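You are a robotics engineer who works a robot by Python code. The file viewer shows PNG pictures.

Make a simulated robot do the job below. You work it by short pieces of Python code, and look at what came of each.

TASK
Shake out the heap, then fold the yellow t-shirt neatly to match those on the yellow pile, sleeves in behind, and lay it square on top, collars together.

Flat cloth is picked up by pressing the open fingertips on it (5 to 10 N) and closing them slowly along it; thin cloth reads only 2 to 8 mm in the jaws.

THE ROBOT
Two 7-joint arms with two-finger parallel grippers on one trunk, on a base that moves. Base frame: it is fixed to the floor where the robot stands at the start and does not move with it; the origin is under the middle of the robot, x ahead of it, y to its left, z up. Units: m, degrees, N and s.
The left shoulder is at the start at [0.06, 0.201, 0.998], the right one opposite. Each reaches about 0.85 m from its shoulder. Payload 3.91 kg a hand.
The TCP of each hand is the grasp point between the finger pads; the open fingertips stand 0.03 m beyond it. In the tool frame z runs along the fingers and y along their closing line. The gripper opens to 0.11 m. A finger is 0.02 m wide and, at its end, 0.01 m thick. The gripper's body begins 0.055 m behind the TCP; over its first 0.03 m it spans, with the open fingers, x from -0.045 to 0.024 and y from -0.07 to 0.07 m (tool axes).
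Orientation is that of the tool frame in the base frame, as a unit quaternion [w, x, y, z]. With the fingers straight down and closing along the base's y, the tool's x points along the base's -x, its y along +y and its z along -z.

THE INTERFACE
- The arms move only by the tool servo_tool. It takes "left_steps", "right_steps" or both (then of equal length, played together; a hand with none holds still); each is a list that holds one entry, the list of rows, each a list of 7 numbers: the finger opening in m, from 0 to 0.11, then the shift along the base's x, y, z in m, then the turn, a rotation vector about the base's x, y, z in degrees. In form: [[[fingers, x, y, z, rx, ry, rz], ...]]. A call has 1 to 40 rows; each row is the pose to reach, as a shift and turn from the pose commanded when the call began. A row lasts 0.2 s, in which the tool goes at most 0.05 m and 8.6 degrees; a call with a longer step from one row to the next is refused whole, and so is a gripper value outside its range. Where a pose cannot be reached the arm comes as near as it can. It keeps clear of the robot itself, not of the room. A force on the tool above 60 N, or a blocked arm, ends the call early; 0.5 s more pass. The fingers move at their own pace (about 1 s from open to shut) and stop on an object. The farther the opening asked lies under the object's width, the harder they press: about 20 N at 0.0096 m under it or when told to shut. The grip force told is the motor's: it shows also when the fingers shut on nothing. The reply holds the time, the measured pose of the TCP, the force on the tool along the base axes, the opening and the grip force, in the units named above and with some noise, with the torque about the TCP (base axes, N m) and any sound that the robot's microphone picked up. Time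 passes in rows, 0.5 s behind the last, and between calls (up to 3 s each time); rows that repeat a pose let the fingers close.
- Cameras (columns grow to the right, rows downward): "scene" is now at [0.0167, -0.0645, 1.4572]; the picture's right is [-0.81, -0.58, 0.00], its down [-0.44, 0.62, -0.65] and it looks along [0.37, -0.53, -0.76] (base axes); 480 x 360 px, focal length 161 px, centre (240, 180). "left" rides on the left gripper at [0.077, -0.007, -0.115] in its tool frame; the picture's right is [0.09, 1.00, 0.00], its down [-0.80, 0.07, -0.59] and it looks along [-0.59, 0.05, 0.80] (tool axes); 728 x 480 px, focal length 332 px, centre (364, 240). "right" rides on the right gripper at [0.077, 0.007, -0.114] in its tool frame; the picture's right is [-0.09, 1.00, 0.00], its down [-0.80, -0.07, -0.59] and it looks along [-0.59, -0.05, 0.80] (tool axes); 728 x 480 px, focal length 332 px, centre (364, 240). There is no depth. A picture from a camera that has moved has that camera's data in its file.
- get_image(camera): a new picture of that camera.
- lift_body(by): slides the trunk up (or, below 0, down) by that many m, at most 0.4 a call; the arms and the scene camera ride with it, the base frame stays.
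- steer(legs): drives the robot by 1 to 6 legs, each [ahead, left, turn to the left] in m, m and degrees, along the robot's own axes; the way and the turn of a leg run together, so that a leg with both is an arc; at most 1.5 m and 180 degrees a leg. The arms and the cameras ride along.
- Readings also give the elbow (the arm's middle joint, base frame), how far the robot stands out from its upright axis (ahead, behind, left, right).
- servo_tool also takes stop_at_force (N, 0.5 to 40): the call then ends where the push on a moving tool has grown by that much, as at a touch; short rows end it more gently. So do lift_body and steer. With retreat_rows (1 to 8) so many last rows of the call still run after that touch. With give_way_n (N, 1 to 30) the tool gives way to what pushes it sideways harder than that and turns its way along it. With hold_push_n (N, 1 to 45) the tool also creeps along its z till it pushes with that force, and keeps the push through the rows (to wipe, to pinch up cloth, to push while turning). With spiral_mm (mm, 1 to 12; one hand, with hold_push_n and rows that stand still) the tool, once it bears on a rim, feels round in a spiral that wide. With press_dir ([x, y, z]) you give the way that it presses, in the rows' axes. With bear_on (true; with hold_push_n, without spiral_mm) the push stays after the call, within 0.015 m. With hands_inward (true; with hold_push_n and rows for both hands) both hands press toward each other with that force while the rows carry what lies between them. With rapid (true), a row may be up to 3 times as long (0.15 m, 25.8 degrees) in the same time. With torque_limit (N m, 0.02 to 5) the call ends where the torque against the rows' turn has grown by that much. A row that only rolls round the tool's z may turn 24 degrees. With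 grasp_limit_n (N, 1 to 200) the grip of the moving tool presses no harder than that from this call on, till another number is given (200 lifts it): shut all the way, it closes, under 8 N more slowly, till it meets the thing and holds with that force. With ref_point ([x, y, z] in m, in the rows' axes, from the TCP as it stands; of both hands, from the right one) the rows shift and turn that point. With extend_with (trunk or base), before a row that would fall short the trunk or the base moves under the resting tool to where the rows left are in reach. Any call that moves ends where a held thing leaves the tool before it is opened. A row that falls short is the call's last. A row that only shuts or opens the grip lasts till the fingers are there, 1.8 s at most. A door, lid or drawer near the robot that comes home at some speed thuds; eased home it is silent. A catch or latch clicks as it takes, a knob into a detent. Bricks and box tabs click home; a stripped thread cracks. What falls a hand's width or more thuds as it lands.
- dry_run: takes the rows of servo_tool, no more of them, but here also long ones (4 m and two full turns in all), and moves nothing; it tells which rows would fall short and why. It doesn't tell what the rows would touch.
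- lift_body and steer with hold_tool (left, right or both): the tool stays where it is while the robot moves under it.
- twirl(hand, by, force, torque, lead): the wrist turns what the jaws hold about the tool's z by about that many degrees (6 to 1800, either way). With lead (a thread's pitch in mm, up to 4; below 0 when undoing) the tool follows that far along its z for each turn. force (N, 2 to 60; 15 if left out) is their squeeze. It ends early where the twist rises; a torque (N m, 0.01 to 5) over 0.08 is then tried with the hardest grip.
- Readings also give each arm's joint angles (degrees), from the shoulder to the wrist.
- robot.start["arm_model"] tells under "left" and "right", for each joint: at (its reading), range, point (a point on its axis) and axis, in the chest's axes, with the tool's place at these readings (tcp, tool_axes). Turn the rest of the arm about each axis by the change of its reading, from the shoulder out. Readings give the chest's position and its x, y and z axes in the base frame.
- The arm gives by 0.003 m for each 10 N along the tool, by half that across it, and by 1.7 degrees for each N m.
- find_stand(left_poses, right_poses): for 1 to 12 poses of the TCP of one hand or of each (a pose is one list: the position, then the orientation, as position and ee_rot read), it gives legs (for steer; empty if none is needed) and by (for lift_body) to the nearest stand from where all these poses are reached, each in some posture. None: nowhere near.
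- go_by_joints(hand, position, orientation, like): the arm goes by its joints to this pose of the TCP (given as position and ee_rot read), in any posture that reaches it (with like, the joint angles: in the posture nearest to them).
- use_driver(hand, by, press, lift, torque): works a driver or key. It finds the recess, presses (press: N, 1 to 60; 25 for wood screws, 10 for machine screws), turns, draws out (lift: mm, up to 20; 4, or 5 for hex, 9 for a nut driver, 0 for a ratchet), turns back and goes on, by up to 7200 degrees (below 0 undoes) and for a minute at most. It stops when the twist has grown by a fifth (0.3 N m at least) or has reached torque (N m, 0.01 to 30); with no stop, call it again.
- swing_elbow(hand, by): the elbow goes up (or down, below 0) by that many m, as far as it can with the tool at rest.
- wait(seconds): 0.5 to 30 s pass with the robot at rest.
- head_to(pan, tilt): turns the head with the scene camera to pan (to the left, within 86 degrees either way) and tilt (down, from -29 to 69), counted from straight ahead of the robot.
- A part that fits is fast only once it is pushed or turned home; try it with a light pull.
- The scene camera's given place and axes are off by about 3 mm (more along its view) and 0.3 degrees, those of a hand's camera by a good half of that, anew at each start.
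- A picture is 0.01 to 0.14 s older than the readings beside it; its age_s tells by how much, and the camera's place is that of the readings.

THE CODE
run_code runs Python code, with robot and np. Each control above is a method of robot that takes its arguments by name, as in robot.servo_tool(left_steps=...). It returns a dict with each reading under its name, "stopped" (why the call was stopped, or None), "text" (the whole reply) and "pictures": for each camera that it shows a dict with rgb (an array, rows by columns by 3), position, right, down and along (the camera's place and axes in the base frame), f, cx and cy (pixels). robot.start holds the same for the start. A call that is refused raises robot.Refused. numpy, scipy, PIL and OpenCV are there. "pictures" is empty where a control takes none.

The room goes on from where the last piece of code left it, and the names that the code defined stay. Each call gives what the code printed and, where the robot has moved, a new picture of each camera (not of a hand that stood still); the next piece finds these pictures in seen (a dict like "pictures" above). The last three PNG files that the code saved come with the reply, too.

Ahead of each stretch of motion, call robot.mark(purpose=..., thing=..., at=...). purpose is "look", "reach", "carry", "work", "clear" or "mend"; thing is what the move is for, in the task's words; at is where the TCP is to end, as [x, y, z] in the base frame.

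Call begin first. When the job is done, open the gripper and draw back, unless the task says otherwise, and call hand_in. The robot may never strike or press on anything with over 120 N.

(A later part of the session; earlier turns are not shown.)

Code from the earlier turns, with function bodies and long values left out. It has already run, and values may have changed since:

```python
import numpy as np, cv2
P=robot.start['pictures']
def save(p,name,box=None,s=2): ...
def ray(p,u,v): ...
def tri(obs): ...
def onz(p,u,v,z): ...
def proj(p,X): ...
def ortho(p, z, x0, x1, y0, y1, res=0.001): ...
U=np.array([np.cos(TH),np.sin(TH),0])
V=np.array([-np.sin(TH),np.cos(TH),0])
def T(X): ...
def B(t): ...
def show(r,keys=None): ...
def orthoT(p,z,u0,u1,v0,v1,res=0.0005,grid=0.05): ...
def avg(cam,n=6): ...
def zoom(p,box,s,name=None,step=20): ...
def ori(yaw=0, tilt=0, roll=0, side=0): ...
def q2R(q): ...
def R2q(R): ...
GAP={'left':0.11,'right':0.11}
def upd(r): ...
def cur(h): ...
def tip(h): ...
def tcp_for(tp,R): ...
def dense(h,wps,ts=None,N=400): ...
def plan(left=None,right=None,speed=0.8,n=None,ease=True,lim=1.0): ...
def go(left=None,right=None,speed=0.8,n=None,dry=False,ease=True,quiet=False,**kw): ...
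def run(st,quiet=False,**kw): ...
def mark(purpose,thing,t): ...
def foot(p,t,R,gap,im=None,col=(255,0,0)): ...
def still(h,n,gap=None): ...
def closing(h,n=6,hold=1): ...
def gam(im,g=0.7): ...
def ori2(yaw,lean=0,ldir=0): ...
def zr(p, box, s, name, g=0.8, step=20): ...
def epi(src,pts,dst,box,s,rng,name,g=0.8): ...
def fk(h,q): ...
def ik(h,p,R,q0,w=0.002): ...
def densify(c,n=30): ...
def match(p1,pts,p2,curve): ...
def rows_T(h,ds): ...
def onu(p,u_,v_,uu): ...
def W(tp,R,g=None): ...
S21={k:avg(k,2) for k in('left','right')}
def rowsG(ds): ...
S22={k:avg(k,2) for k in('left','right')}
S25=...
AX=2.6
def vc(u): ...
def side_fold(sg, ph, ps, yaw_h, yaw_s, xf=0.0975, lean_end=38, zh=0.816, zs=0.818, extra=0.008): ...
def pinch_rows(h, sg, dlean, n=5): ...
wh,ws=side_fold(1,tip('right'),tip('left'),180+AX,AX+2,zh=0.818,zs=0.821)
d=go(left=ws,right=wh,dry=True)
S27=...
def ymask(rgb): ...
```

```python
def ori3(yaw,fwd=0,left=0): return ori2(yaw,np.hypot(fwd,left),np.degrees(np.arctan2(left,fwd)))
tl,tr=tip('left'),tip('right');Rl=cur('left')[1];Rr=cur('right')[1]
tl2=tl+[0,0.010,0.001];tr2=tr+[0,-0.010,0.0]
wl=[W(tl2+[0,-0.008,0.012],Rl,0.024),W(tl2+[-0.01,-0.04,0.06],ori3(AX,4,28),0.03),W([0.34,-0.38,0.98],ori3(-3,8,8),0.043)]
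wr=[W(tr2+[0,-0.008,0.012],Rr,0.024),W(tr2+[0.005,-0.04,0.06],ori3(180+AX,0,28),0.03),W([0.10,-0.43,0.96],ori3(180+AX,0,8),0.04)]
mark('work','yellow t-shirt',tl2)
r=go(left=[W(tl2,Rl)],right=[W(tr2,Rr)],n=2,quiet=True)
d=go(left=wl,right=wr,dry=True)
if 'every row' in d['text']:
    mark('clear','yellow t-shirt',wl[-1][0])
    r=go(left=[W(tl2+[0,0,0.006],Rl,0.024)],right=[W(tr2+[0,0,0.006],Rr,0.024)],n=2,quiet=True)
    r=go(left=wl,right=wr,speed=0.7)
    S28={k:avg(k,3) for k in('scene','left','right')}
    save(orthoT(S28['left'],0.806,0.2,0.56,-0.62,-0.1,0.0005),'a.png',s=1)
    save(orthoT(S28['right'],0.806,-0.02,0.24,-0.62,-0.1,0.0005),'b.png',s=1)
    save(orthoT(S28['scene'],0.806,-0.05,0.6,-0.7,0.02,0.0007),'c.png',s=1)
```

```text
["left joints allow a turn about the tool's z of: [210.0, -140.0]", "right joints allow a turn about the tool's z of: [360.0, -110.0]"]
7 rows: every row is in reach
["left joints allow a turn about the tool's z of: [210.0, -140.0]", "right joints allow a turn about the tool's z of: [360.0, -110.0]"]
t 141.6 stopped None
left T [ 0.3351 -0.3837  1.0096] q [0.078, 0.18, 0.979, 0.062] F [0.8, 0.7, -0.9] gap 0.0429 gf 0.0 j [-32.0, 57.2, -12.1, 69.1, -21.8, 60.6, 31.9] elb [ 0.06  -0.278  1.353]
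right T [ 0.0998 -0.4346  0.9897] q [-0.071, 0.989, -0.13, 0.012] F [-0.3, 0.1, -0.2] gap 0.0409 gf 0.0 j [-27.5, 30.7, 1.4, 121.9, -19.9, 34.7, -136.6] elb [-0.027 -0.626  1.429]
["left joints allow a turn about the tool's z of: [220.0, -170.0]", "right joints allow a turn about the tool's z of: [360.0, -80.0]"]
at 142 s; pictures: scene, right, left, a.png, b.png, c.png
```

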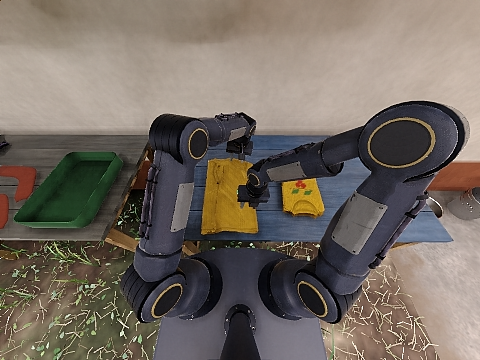

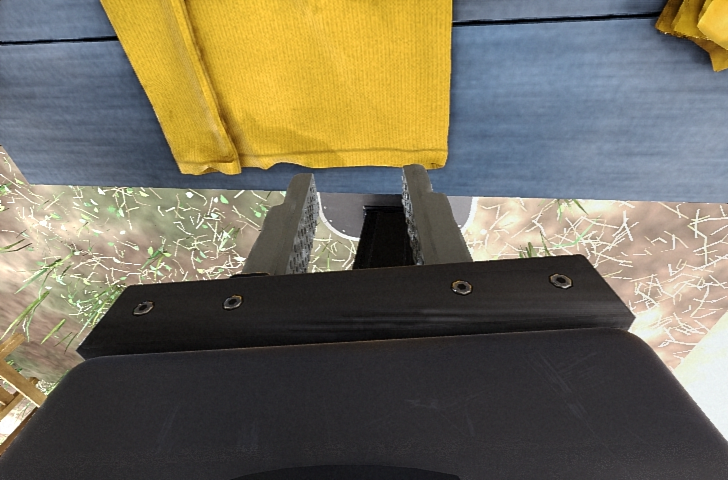

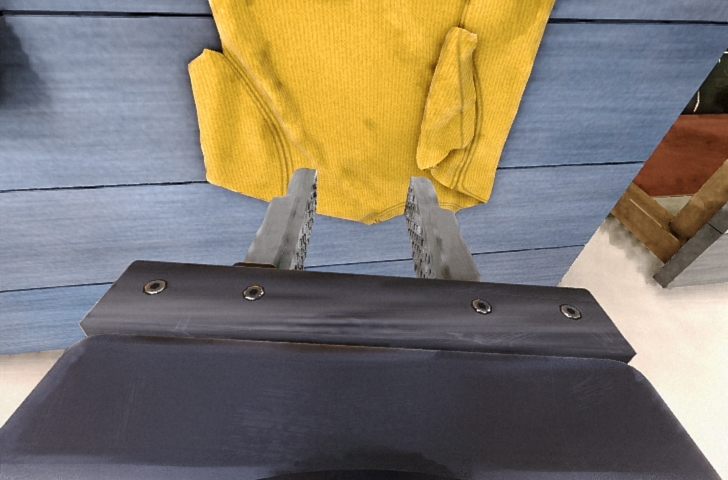

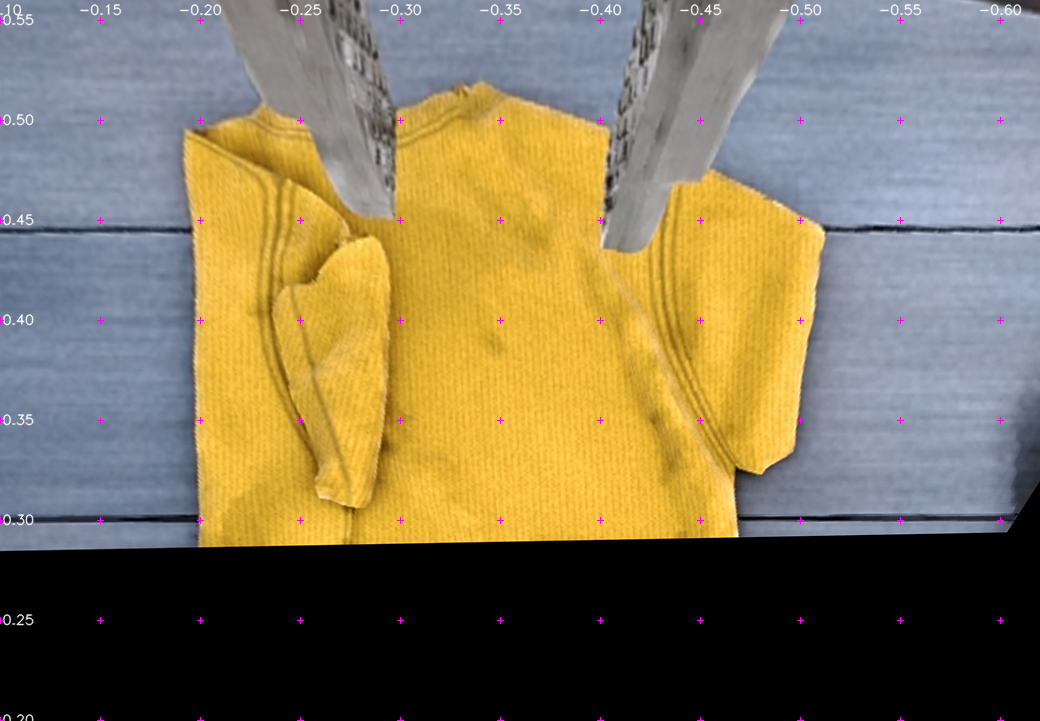

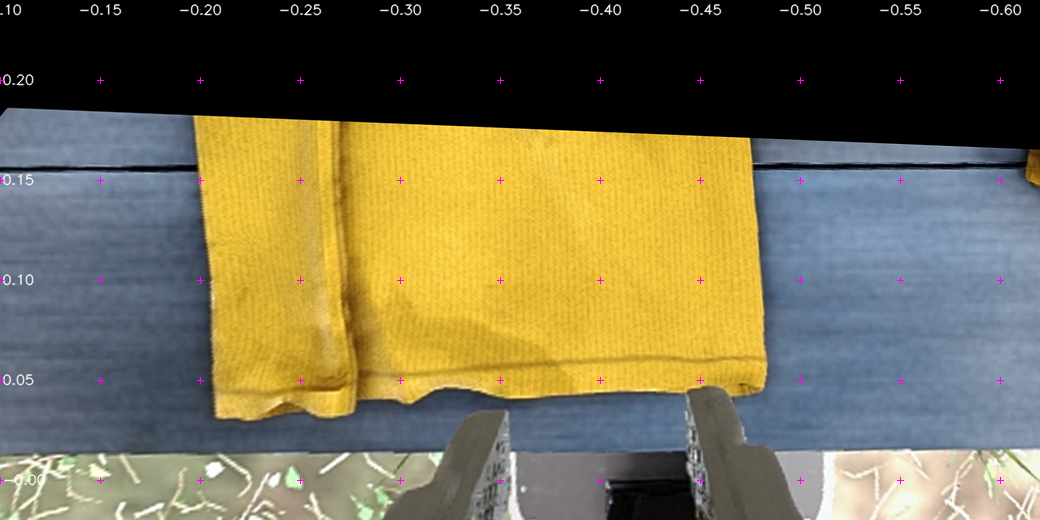

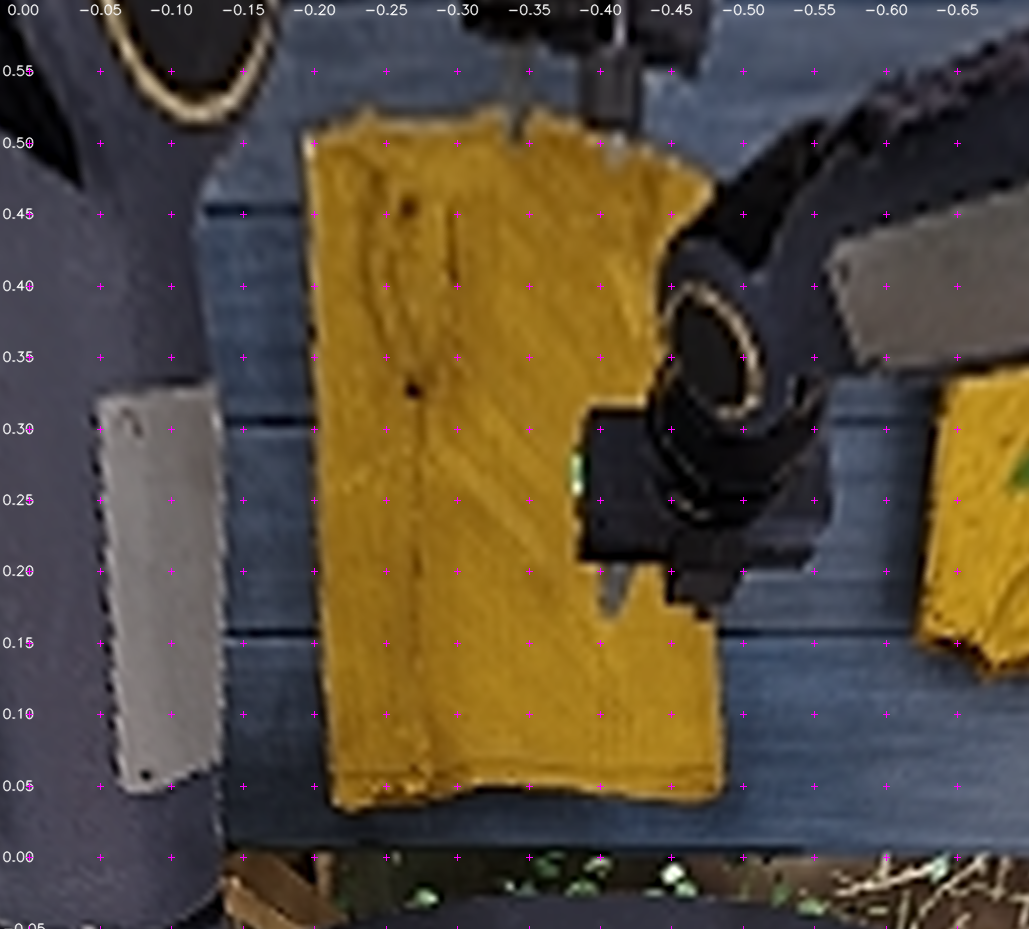

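```python
RsR=ori3(-4,12,3);RhR=ori3(180+AX,0,2)
sr=np.array([0.408,-0.4915,0.8055]);hr=np.array([0.068,-0.473,0.8025])
wl=[W(sr+[-0.01,0.015,0.07],RsR,0.043),W(sr+[0,0,0.004],RsR,0.043)]
wr=[W(hr+[0.005,0.005,0.06],RhR,0.04),W(hr+[0,0,0.003],RhR,0.04)]
def side_fold2(sg,ph,ps,yaw_h,yaw_s,sum_h,sum_s,fwd_s=0,lean_end=38,zh=0.816,zs=0.818):
    e=np.array([np.cos(np.radians(AX)),np.sin(np.radians(AX)),0]);n=sg*np.array([-e[1],e[0],0]);out=[]
    for p,yaw,zend,sm,fw in((ph,yaw_h,zh,sum_h,0),(ps,yaw_s,zs,sum_s,fwd_s)):
        x=sg*(p[1]-vc(p[0]))*e[0];xe=sm-x;Rr_=(x-xe)/2;mid=(x+xe)/2
        base=np.array([p[0],p[1],0])-n*x;w=[];H=min(Rr_*0.9,Rr_-0.004)
        for th,ln in((40,3),(90,16),(135,29),(180,lean_end)):
            t=np.radians(th);z=p[2]+(zend-p[2])*th/180+H*np.sin(t);xx=mid+Rr_*np.cos(t)*(1 if th in(90,180) else 0.92)
            w.append(W(base+n*xx+[0,0,z],ori3(yaw,fw*(1-th/300)-0.045*sg*ln,sg*ln)))
        out.append(w);print('x',round(x,4),'->',round(xe,4),'H',round(H,3))
    return out
wh,ws=side_fold2(-1,hr+[0,0.017,0],sr+[0,0.019,0],180+AX,-4,0.186,0.209,12)
d=go(left=wl+ws,right=wr+wh,dry=True)
if 'every row' in d['text']:
    mark('reach','yellow t-shirt',wl[-1][0])
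    r=go(left=wl,right=wr,speed=0.65,quiet=True)
    r=run({'left_steps':[still('left',3)],'right_steps':[still('right',3)]},hold_push_n=6)
    print(tip('left'),tip('right'))
```

```text
x 0.1449 -> 0.0411 H 0.047
x 0.1767 -> 0.0323 H 0.065
14 rows: every row is in reach
["left joints allow a turn about the tool's z of: [210.0, -140.0]", "right joints allow a turn about the tool's z of: [360.0, -90.0]"]
t 144.8 stopped None
left T [ 0.403  -0.4933  0.8336] q [0.108, 0.185, 0.977, 0.014] F [-0.3, 0.5, 4.3] gap 0.0429 gf 0.0 j [-28.0, 93.0, -9.7, 31.7, -19.6, 56.6, 33.4] elb [ 0.118 -0.354  1.167]
right T [ 0.0678 -0.4736  0.8316] q [-0.014, 0.991, -0.131, 0.002] F [0.1, -1.0, 5.7] gap 0.0406 gf 0.1 j [-35.7, 59.5, -17.7, 127.3, -31.5, 2.9, -125.4] elb [ 0.057 -0.5    1.348]
["left joints allow a turn about the tool's z of: [210.0, -140.0]", "right joints allow a turn about the tool's z of: [360.0, -90.0]"]
[ 0.40928228 -0.49169761  0.80431116] [ 0.06774058 -0.47274554  0.80161201]
at 145 s; pictures: scene, right, left
```

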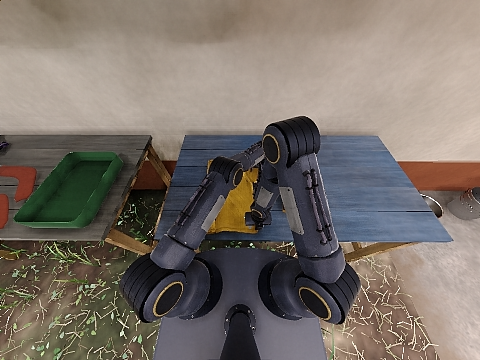

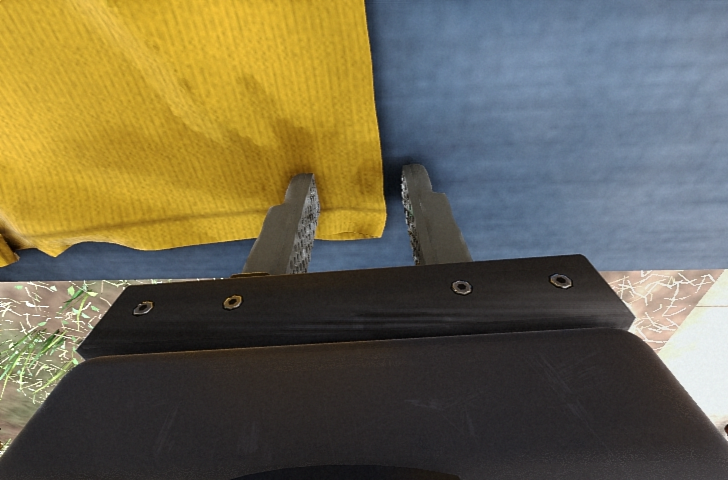

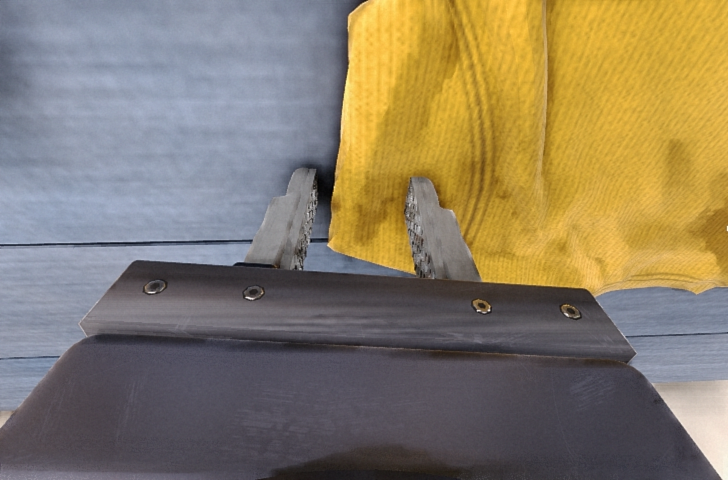

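```python
r=run({'left_steps':[pinch_rows('left',-1,1)[1:]],'right_steps':[pinch_rows('right',-1,0.5)[1:]]},hold_push_n=6)
print(tip('left'),tip('right'))
if r['left_finger_gap']>0.002 and r['right_finger_gap']>0.002:
    wh,ws=side_fold2(-1,tip('right'),tip('left'),180+AX,-4,0.186,0.209,12,zh=0.818,zs=0.822)
    d=go(left=ws,right=wh,dry=True)
    if 'every row' in d['text']:
        mark('work','yellow t-shirt',ws[-1][0])
        r=go(left=ws,right=wh,n=11)
        print(tip('left'),tip('right'))
        S29={k:avg(k,2) for k in('scene','left','right')}
        for cam,rows_,f in(('right',(2,60,120,180),lambda m:np.where(m[:520])[0].max()),('left',(2,60,120,160),lambda m:np.where(m[200:])[0].min()+200)):
            m=ymask(S29[cam]['rgb'])
            for y in rows_:
                x=f(m[y]);p=T(onz(S29[cam],x,y,0.808));print(cam,x,y,round(p[0],3),round(p[1]+0.005,4),round(p[1]+0.005-vc(p[0]),4))
```

```text
t 146.7 stopped None
left T [ 0.4032 -0.4752  0.8348] q [0.105, 0.183, 0.977, 0.004] F [0.6, -1.2, 6.1] gap 0.004 gf 20.0 j [-26.6, 89.7, -9.5, 37.4, -19.4, 53.1, 32.5] elb [ 0.122 -0.34   1.182]
right T [ 0.0676 -0.4558  0.8321] q [-0.009, 0.992, -0.129, 0.003] F [-0.2, -2.5, 8.0] gap 0.003 gf 20.3 j [-38.4, 60.4, -16.5, 125.7, -30.2, 4.8, -123.4] elb [ 0.051 -0.487  1.348]
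["left joints allow a turn about the tool's z of: [210.0, -150.0]", "right joints allow a turn about the tool's z of: [360.0, -90.0]"]
[ 0.4094326  -0.47417934  0.80546308] [ 0.06768588 -0.45525402  0.8021054 ]
x 0.1442 -> 0.0418 H 0.046
x 0.1784 -> 0.0306 H 0.067
8 rows: every row is in reach
t 150.0 stopped None
left T [ 0.3985 -0.3061  0.8407] q [0.02, 0.178, 0.928, -0.328] F [0.5, -0.9, 0.0] gap 0.0036 gf 20.0 j [16.0, 75.6, 21.5, 58.0, -3.1, 44.5, -14.4] elb [ 0.134 -0.085  1.178]
right T [ 0.0616 -0.3335  0.8392] q [0.32, 0.938, -0.123, -0.043] F [0.2, -0.3, 0.0] gap 0.0026 gf 20.3 j [-63.3, 82.2, -11.8, 86.5, -20.0, 63.2, -108.7] elb [-0.03  -0.337  1.275]
["left joints allow a turn about the tool's z of: [180.0, -210.0]", "right joints allow a turn about the tool's z of: [110.0, -90.0]"]
[ 0.40176925 -0.32447086  0.81717352] [ 0.0623508  -0.35187404  0.81545981]
right 436 2 0.136 -0.3992 -0.0913
right 432 60 0.113 -0.3987 -0.0898
right 429 120 0.085 -0.3991 -0.0889
right 426 180 0.049 -0.3995 -0.0878
left 235 2 0.332 -0.4003 -0.1013
left 249 60 0.357 -0.4 -0.102
left 267 120 0.388 -0.3961 -0.0996
left 278 160 0.414 -0.394 -0.0986
at 150 s; pictures: scene, right, left
```

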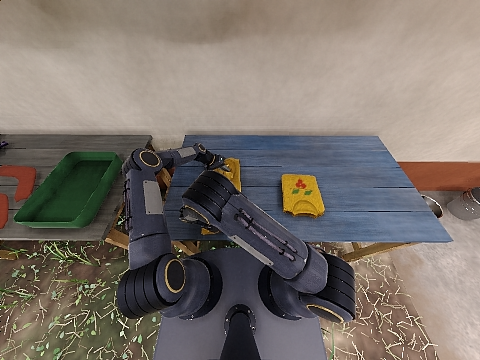

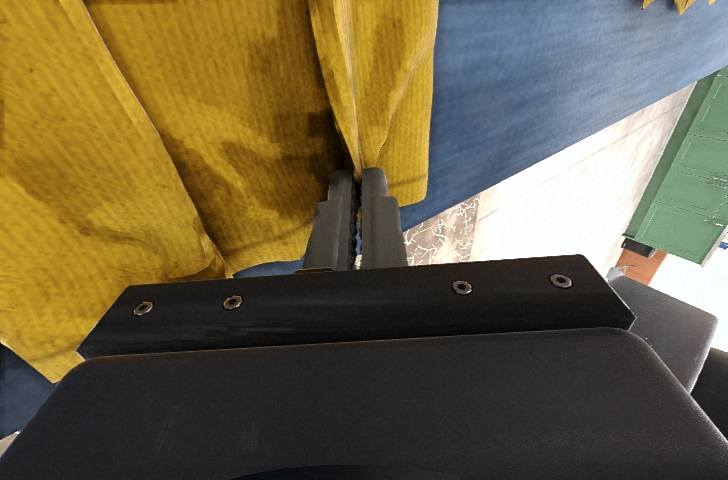

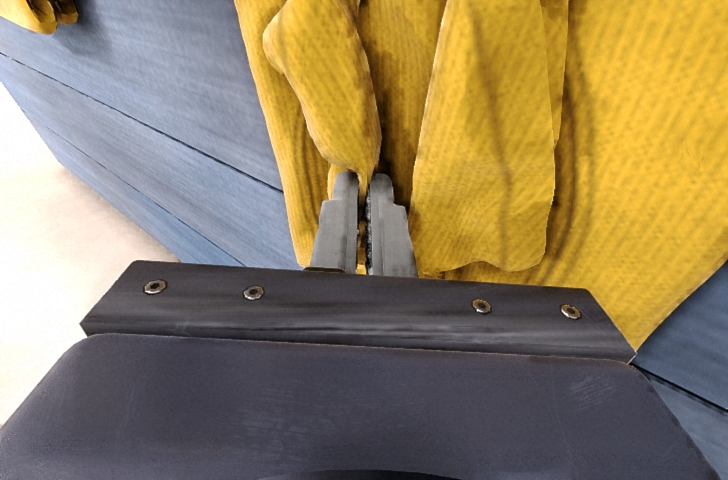

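```python
def onv(p,u_,v_,vv):
    o,d=ray(p,u_,v_);t=(vv-T(o)[1])/(d@V);return T(o+d*t)
p=S21['right'];print(T(p['position']))
for a in[(567,255),(610,135),(660,3)]: print(a,[np.round(onv(p,*a,vv),3) for vv in(-0.45,-0.40,-0.35)])
p=S22['right']
for a in[(579,255),(630,135),(684,3)]: print(a,[np.round(onv(p,*a,vv),3) for vv in(-0.45,-0.40,-0.35)])
save(gam(S22['right']['rgb'],0.5),'a.png',(360,0,728,330),2.5)
Rl_=ori3(-90+AX,0,-8);Rr_=ori3(90+AX,0,8)
print(robot.find_stand(left_poses=[list(B(tcp_for(np.array([0.488,-0.208,0.803]),Rl_)))+R2q(Rl_)],right_poses=[list(B(tcp_for(np.array([0.495,-0.378,0.803]),Rr_)))+R2q(Rr_)])['text'])
```

```text
[ 0.10719966 -0.53066412  0.9433    ]
(567, 255) [array([ 0.001, -0.45 ,  0.905]), array([-0.065, -0.4  ,  0.881]), array([-0.13 , -0.35 ,  0.858])]
(610, 135) [array([-0.122, -0.45 ,  0.862]), array([-0.263, -0.4  ,  0.811]), array([-0.405, -0.35 ,  0.76 ])]
(660, 3) [array([-1.049, -0.45 ,  0.538]), array([-1.766, -0.4  ,  0.287]), array([-2.483, -0.35 ,  0.036])]
(579, 255) [array([-0.009, -0.45 ,  0.9  ]), array([-0.077, -0.4  ,  0.878]), array([-0.144, -0.35 ,  0.856])]
(630, 135) [array([-0.137, -0.45 ,  0.861]), array([-0.282, -0.4  ,  0.816]), array([-0.427, -0.35 ,  0.771])]
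(684, 3) [array([-1.022, -0.45 ,  0.59 ]), array([-1.703, -0.4  ,  0.381]), array([-2.384, -0.35 ,  0.171])]
legs: [[0.225, 0.0, 0.0]]
by: 0.0
at 153 s; pictures: scene, a.png
```

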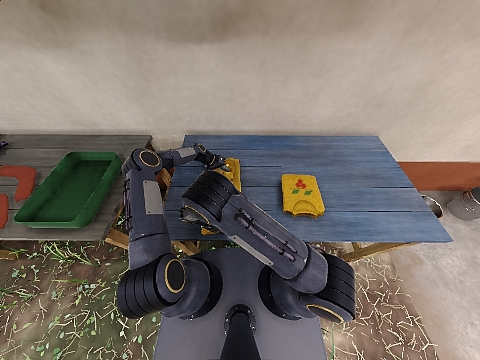

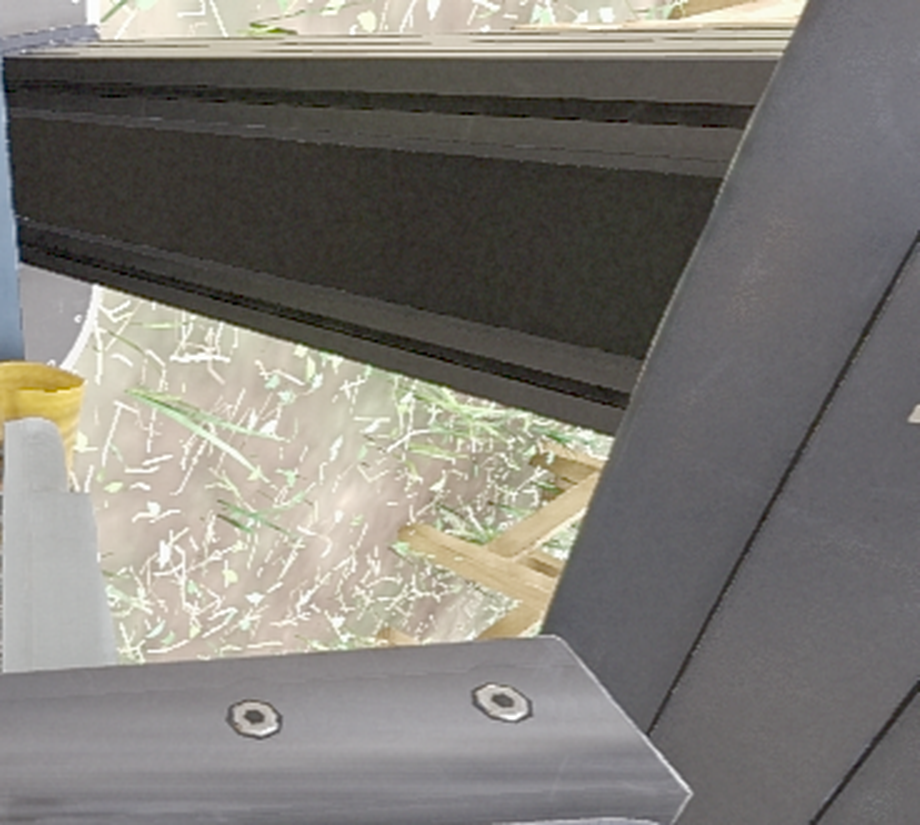

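```python
for z in(0.25,0.3): print(z,[np.round(T(onz(S25['right'],*a,z)),3) for a in[(325,198),(474,185)]],[np.round(T(onz(S28['right'],*a,z)),3) for a in[(317,200),(476,205)]])
# inner edge of the front left leg in the start pictures
print(np.round(T(P['left']['position']),3))
match(P['left'],[(358,70),(356,95),(353,125)],P['scene'],[(180,276),(160,258),(137,240)]);
match(P['left'],[(358,70),(356,95),(353,125)],P['right'],[(468,100),(500,135),(530,170)]);
match(P['left'],[(380,66),(388,100),(395,140)],P['right'],[(486,93),(545,138),(605,188)]);
```

```text
0.25 [array([-0.292, -0.163,  0.25 ]), array([-0.303, -0.628,  0.25 ])] [array([-0.321, -0.166,  0.25 ]), array([-0.318, -0.632,  0.25 ])]
0.3 [array([-0.265, -0.173,  0.3  ]), array([-0.275, -0.612,  0.3  ])] [array([-0.291, -0.182,  0.3  ]), array([-0.289, -0.622,  0.3  ])]
[-0.119 -0.134  1.182]
(358, 70) [137. 240.] [-0.089 -0.101  0.929] 0.0222
(356, 95) [137. 240.] [-0.068 -0.093  0.9  ] 0.0235
(353, 125) [137. 240.] [-0.032 -0.08   0.851] 0.0261
(358, 70) [471. 104.] [ 0.064 -0.075  0.026] 0.0
(356, 95) [499. 134.] [ 0.069 -0.074  0.322] 0.0005
(353, 125) [529. 169.] [ 0.075 -0.074  0.537] 0.0
(380, 66) [490.  96.] [ 0.03  -0.014  0.004] 0.0002
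(388, 100) [547. 140.] [ 0.025 -0.018  0.453] 0.0003
(395, 140) [601. 185.] [ 0.027 -0.02   0.682] 0.0002
at 153 s; pictures: none, as the robot has not moved
```

```python
tl,tr=tip('left'),tip('right');Rl=cur('left')[1];Rr=cur('right')[1]
tl2=tl+[0,0.008,0.001];tr2=tr+[0,-0.013,0.0]
mark('work','yellow t-shirt',tl2)
r=go(left=[W(tl2,Rl)],right=[W(tr2,Rr)],n=2,quiet=True)
wl=[W(tl2+[0,0.008,0.014],Rl,0.024),W(tl2+[-0.005,0.035,0.06],ori3(-15,6,-28),0.03),W([0.36,-0.22,0.97],ori3(-87,4,-10),0.042)]
wr=[W(tr2+[0,0.008,0.014],Rr,0.024),W(tr2+[0.015,0.02,0.06],ori3(172,0,-22),0.03),W([0.33,-0.41,0.97],ori3(93,4,10),0.042)]
d=go(left=wl,right=wr,dry=True)
if 'every row' in d['text']:
    mark('clear','yellow t-shirt',wl[-1][0])
    r=go(left=[W(tl2+[0,0,0.006],Rl,0.024)],right=[W(tr2+[0,0,0.006],Rr,0.024)],n=2,quiet=True)
    r=go(left=wl,right=wr,speed=0.85)
    S30={k:avg(k,3) for k in('scene','left','right')}
    save(orthoT(S30['left'],0.808,0.0,0.56,-0.5,-0.1,0.0006),'a.png',s=1)
    save(orthoT(S30['right'],0.808,0.0,0.56,-0.5,-0.1,0.0006),'b.png',s=1)
    save(orthoT(S30['scene'],0.808,-0.05,0.6,-0.7,0.02,0.0007),'c.png',s=1)
```

```text
["left joints allow a turn about the tool's z of: [180.0, -210.0]", "right joints allow a turn about the tool's z of: [120.0, -90.0]"]
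17 rows: every row is in reach
["left joints allow a turn about the tool's z of: [180.0, -210.0]", "right joints allow a turn about the tool's z of: [120.0, -90.0]"]
t 159.4 stopped None
left T [ 0.3585 -0.2148  0.9994] q [0.078, 0.787, 0.61, -0.051] F [0.8, 0.0, -0.8] gap 0.0426 gf 0.2 j [11.8, 49.5, 22.9, 71.8, -31.8, 61.3, -69.2] elb [ 0.071 -0.074  1.317]
right T [ 0.3279 -0.416   0.999 ] q [0.089, -0.61, 0.787, 0.019] F [0.0, -0.1, -0.4] gap 0.0429 gf 0.0 j [-32.3, 54.9, -23.9, 74.4, 10.4, 52.9, -81.8] elb [ 0.054 -0.529  1.362]
["left joints allow a turn about the tool's z of: [110.0, -290.0]", "right joints allow a turn about the tool's z of: [280.0, -120.0]"]
at 159 s; pictures: scene, right, left, a.png, b.png, c.png
```

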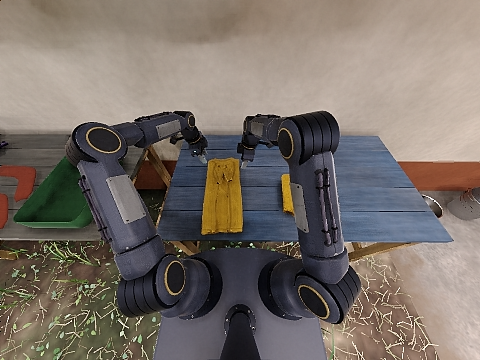

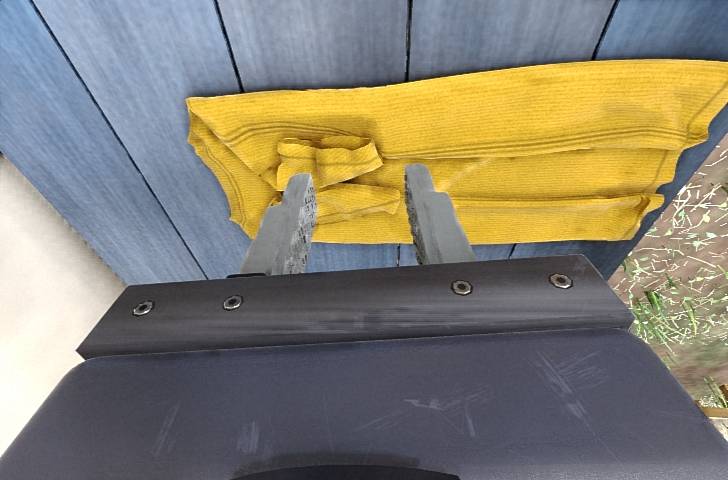

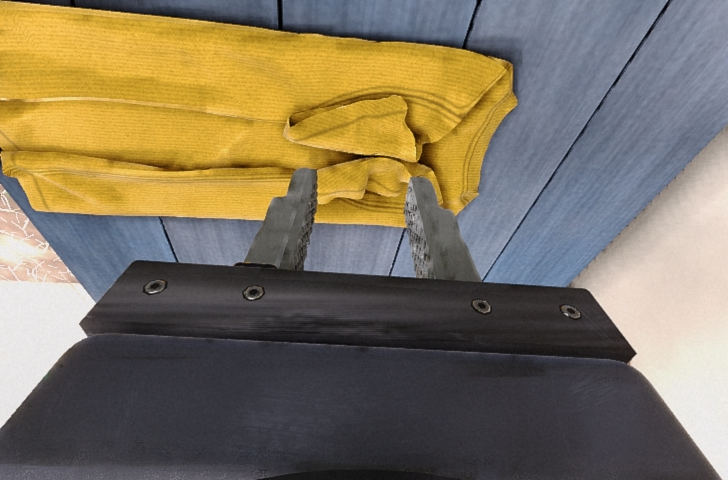

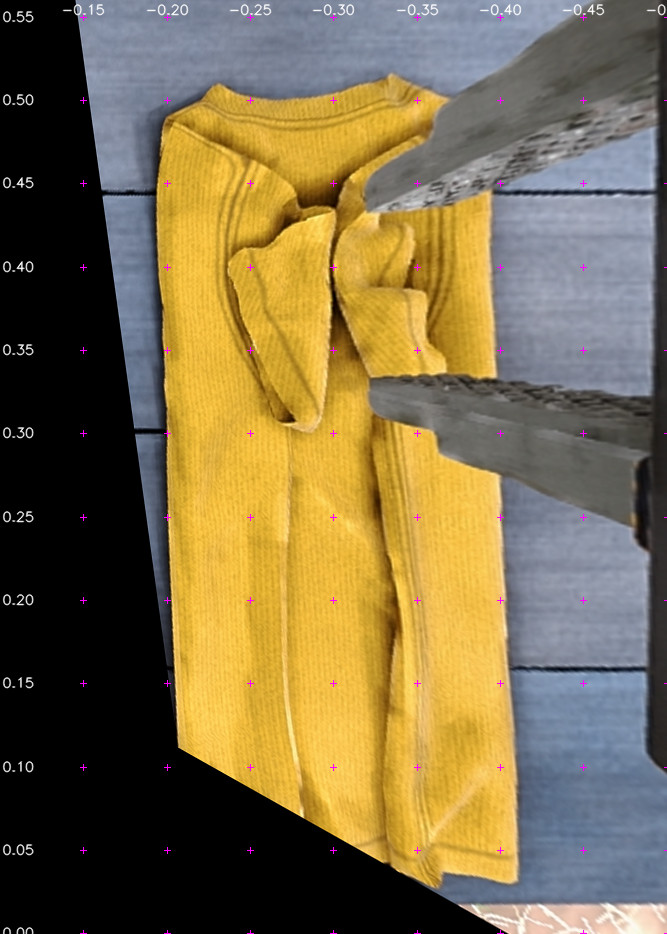

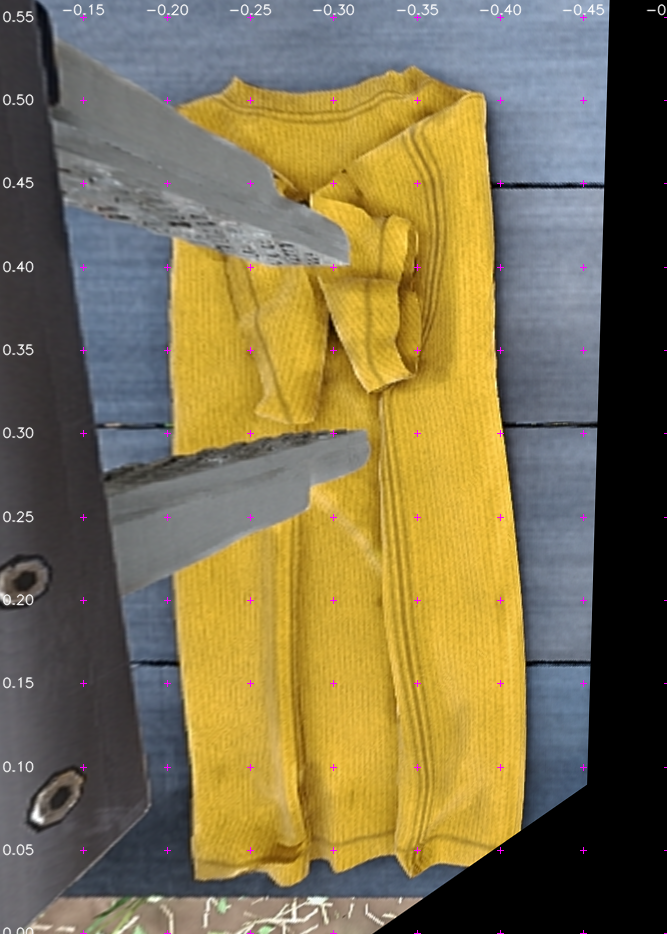

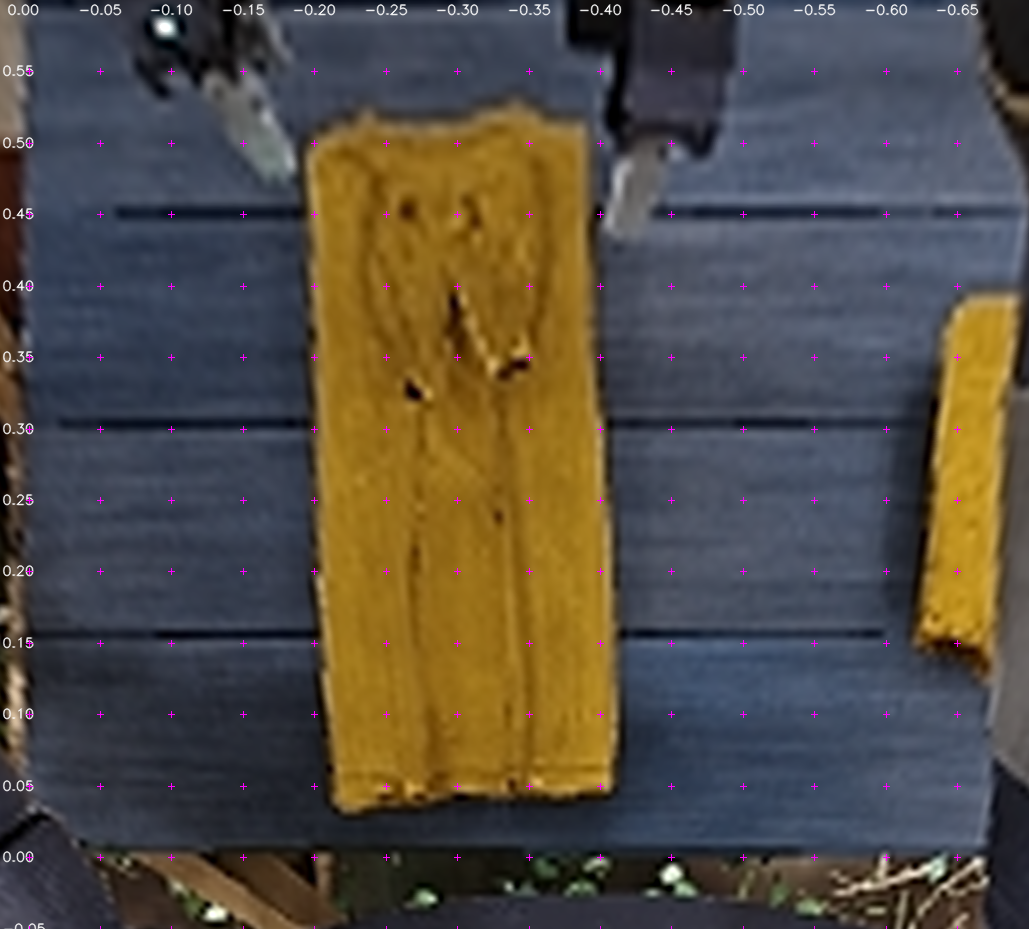

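```python
cl=np.array([0.486,-0.211,0.8045]);cr=np.array([0.497,-0.377,0.8045])
RcL=ori3(-90+AX,-3,-4);RcR=ori3(90+AX,-3,4)
mark('reach','yellow t-shirt',cl+[0,0,0.03])
r=upd(robot.steer(legs=[[0.088,0.02,0]]));print(r['stopped'],T(list(r['robot x, y, heading'][:2])+[0]),r['robot x, y, heading'],r['chest position'])
wl=[W(cl+[-0.005,0.002,0.07],RcL,0.042),W(cl+[0,0,0.03],RcL,0.042)]
wr=[W(cr+[-0.005,-0.002,0.07],RcR,0.042),W(cr+[0,0,0.03],RcR,0.042)]
d=go(left=wl+[W(cl,RcL)],right=wr+[W(cr,RcR)],dry=True)
if 'every row' in d['text']:
    r=go(left=wl,right=wr,speed=0.7)
    S31={k:avg(k,2) for k in('left','right')}
    q=dict(S31['left']);q['rgb']=foot(q,cl,RcL,0.042);zoom(q,(220,60,500,280),4,'a.png')
    q=dict(S31['right']);q['rgb']=foot(q,cr,RcR,0.042);zoom(q,(220,60,500,280),4,'b.png')
```

```text
None [-0.15432271 -0.37912987  0.        ] [0.2576, -0.292, -17.1] [0.2616, -0.2937, 1.1284]
6 rows: every row is in reach
t 163.2 stopped None
left T [ 0.4876 -0.2091  0.8645] q [-0.002, 0.792, 0.609, -0.043] F [-0.2, 0.0, -0.3] gap 0.0426 gf 0.1 j [6.8, 73.3, 16.7, 49.1, -35.6, 65.8, -71.5] elb [ 0.228 -0.108  1.207]
right T [ 0.4991 -0.3789  0.8644] q [0.014, -0.61, 0.791, 0.044] F [-0.2, 0.0, -0.1] gap 0.0429 gf 0.0 j [-19.6, 88.3, -22.3, 28.2, 8.6, 71.8, -78.0] elb [ 0.225 -0.477  1.177]
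["left joints allow a turn about the tool's z of: [110.0, -270.0]", "right joints allow a turn about the tool's z of: [260.0, -100.0]"]
at 163 s; pictures: scene, right, left, a.png, b.png
```

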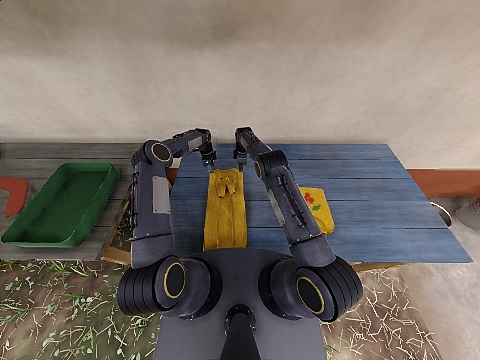

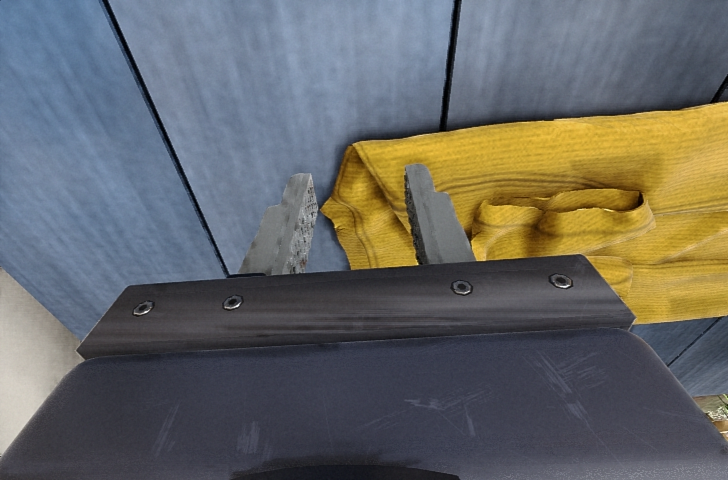

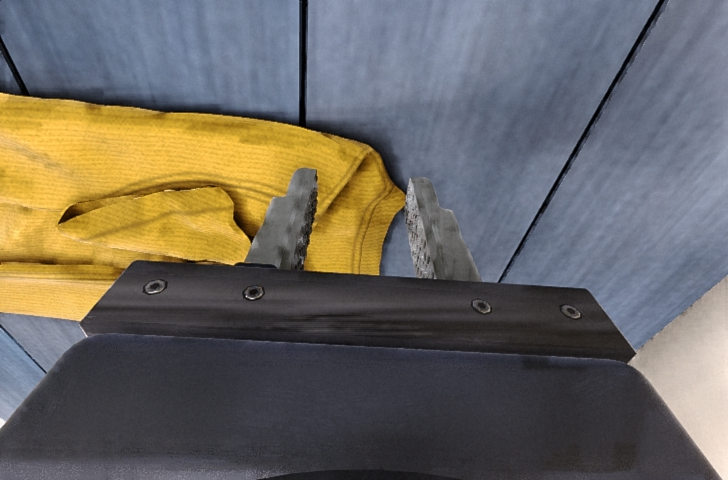

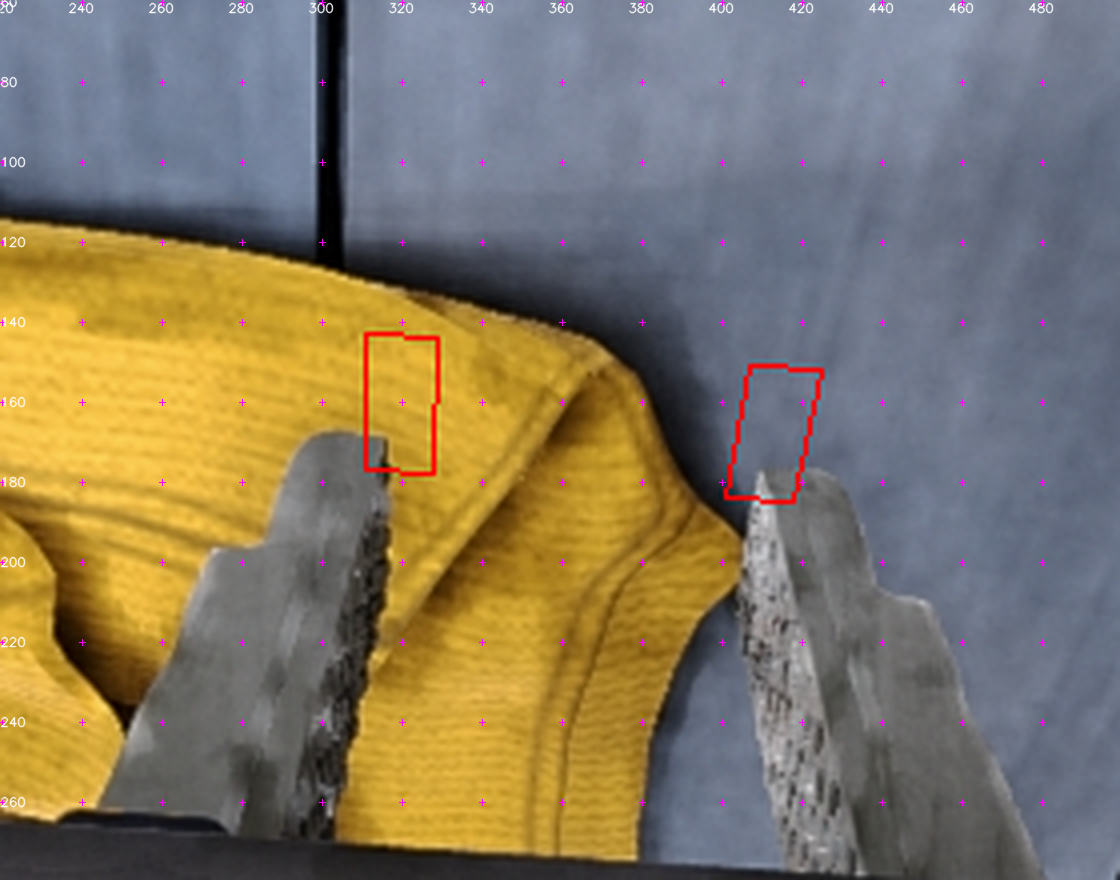

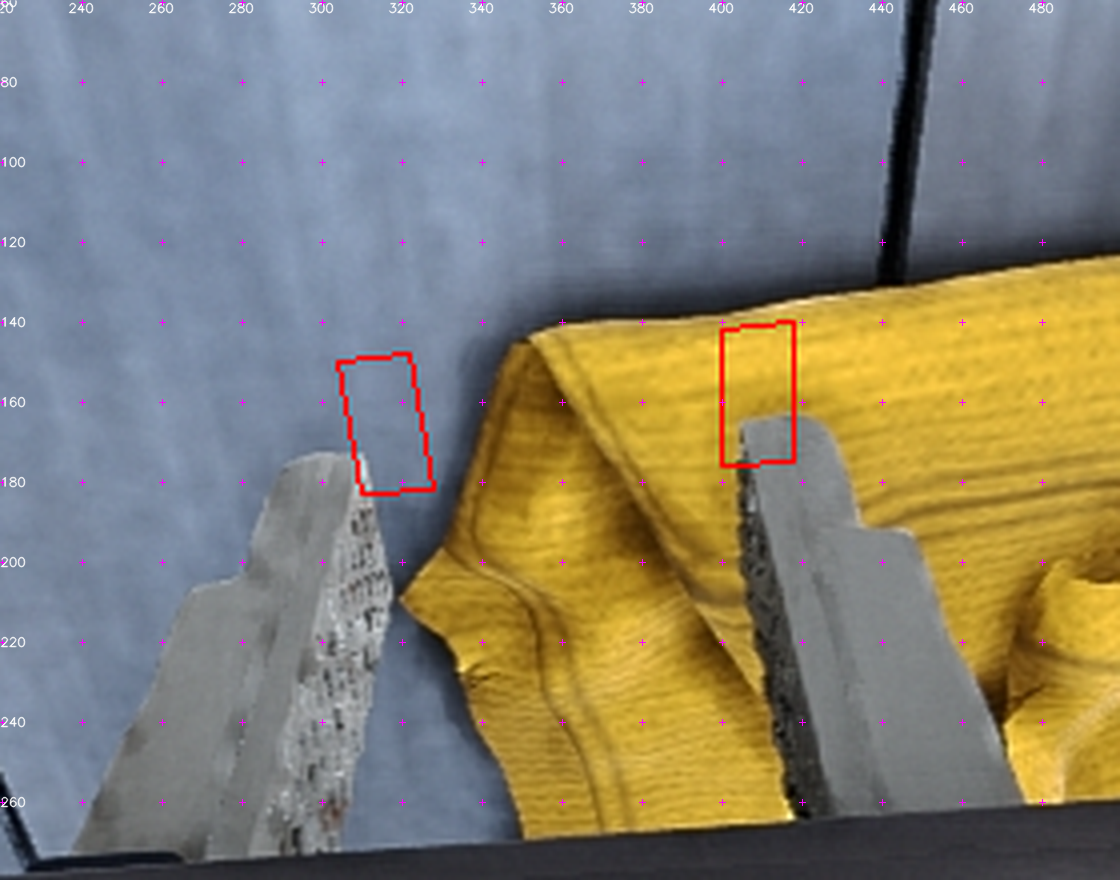

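```python
cl=np.array([0.485,-0.208,0.8045]);cr=np.array([0.497,-0.379,0.8045])
r=go(left=[W(cl+[0,0,0.003],RcL)],right=[W(cr+[0,0,0.003],RcR)],n=3,quiet=True)
r=run({'left_steps':[still('left',3)],'right_steps':[still('right',3)]},hold_push_n=6)
print(tip('left'),tip('right'))
def pinch_dir(h,nin,n=5,gend=0.005):
    g0=GAP[h];nin=nin[0]*U+nin[1]*V
    return [[float(g),*map(float,nin*(g0-max(g,gend))/2),0,0,0] for g in list(np.linspace(g0,0,n+1)[1:])+[0]]
if min(r['left_contact_force'][2],r['right_contact_force'][2])>3:
    r=run({'left_steps':[pinch_dir('left',(-1,-0.045))],'right_steps':[pinch_dir('right',(-1,-0.045))]},hold_push_n=6)
    print(tip('left'),tip('right'))
```

```text
["left joints allow a turn about the tool's z of: [100.0, -270.0]", "right joints allow a turn about the tool's z of: [260.0, -100.0]"]
t 165.3 stopped None
left T [ 0.4866 -0.2063  0.8327] q [-0.003, 0.792, 0.609, -0.044] F [0.8, 0.8, 5.5] gap 0.0426 gf 0.0 j [7.7, 76.8, 15.9, 47.4, -36.0, 63.6, -72.2] elb [ 0.233 -0.11   1.186]
right T [ 0.4976 -0.3803  0.8334] q [0.013, -0.606, 0.794, 0.038] F [-0.2, -0.5, 4.3] gap 0.0429 gf 0.4 j [-18.6, 91.6, -22.4, 26.9, 8.2, 69.5, -77.4] elb [ 0.228 -0.476  1.157]
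["left joints allow a turn about the tool's z of: [100.0, -270.0]", "right joints allow a turn about the tool's z of: [250.0, -100.0]"]
[ 0.48491897 -0.20831818  0.80281669] [ 0.49622613 -0.37836603  0.80349685]
t 166.9 stopped None
left T [ 0.4692 -0.2077  0.8339] q [-0.001, 0.792, 0.609, -0.045] F [1.7, -0.7, 6.1] gap 0.0043 gf 12.3 j [8.3, 73.5, 15.4, 54.7, -36.3, 60.0, -69.9] elb [ 0.227 -0.101  1.203]
right T [ 0.4803 -0.381   0.8339] q [0.013, -0.606, 0.794, 0.039] F [1.2, -1.0, 5.6] gap 0.0086 gf 3.9 j [-20.7, 87.2, -22.0, 37.5, 8.2, 63.8, -77.7] elb [ 0.223 -0.475  1.185]
["left joints allow a turn about the tool's z of: [110.0, -270.0]", "right joints allow a turn about the tool's z of: [260.0, -100.0]"]
[ 0.46759812 -0.20984003  0.80402154] [ 0.47886729 -0.3789781   0.80400146]
at 167 s; pictures: scene, right, left
```

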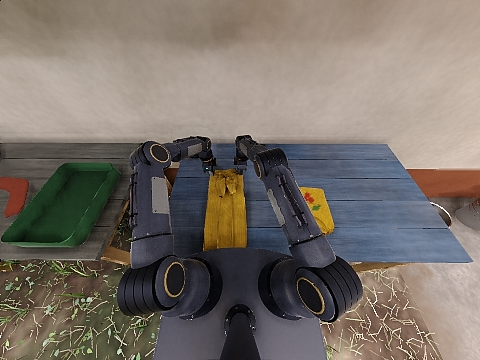

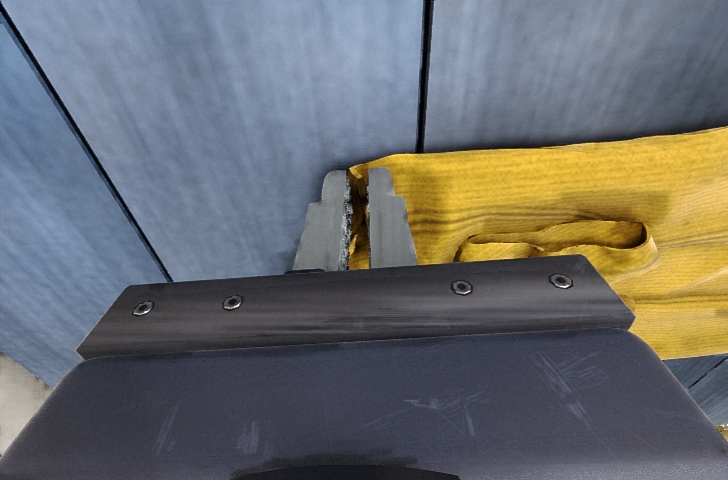

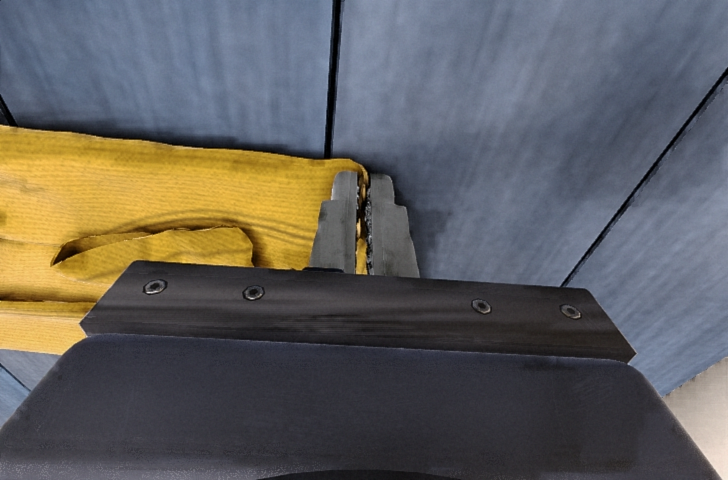

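```python
r=upd(robot.get_image(camera='right'));print(r.get('right_finger_gap'),r.get('right_grip_force'),r.get('left_finger_gap'),r.get('left_grip_force'))
tl,tr=tip('left'),tip('right')
e_=np.array([1,0.045,0])
wl=[W(tl-0.015*e_+[0,0,0.05],ori3(-90+AX,-3,-4)),W(tl-0.065*e_+[0,0,0.125],ori3(-90+AX,3,-4))]
wr=[W(tr-0.015*e_+[0,0,0.05],ori3(90+AX,-3,4)),W(tr-0.068*e_+[0,0,0.125],ori3(90+AX,3,4))]
mark('work','yellow t-shirt',[0.045,-0.228,0.86])
r=go(left=wl,right=wr,speed=0.6)
```

```text
None None None None
t 168.8 stopped None
left T [ 0.3996 -0.2102  0.956 ] q [0.041, 0.793, 0.608, -0.015] F [0.3, 0.1, -0.8] gap 0.0036 gf 19.9 j [6.9, 47.9, 16.1, 84.6, -36.3, 52.5, -60.8] elb [ 0.155 -0.073  1.331]
right T [ 0.4078 -0.3849  0.9568] q [0.044, -0.61, 0.791, 0.0] F [-0.1, 0.1, -0.3] gap 0.0036 gf 17.0 j [-33.4, 60.4, -23.1, 73.7, 5.2, 50.9, -75.6] elb [ 0.153 -0.487  1.341]
["left joints allow a turn about the tool's z of: [120.0, -290.0]", "right joints allow a turn about the tool's z of: [280.0, -130.0]"]
at 169 s; pictures: scene, right, left
```

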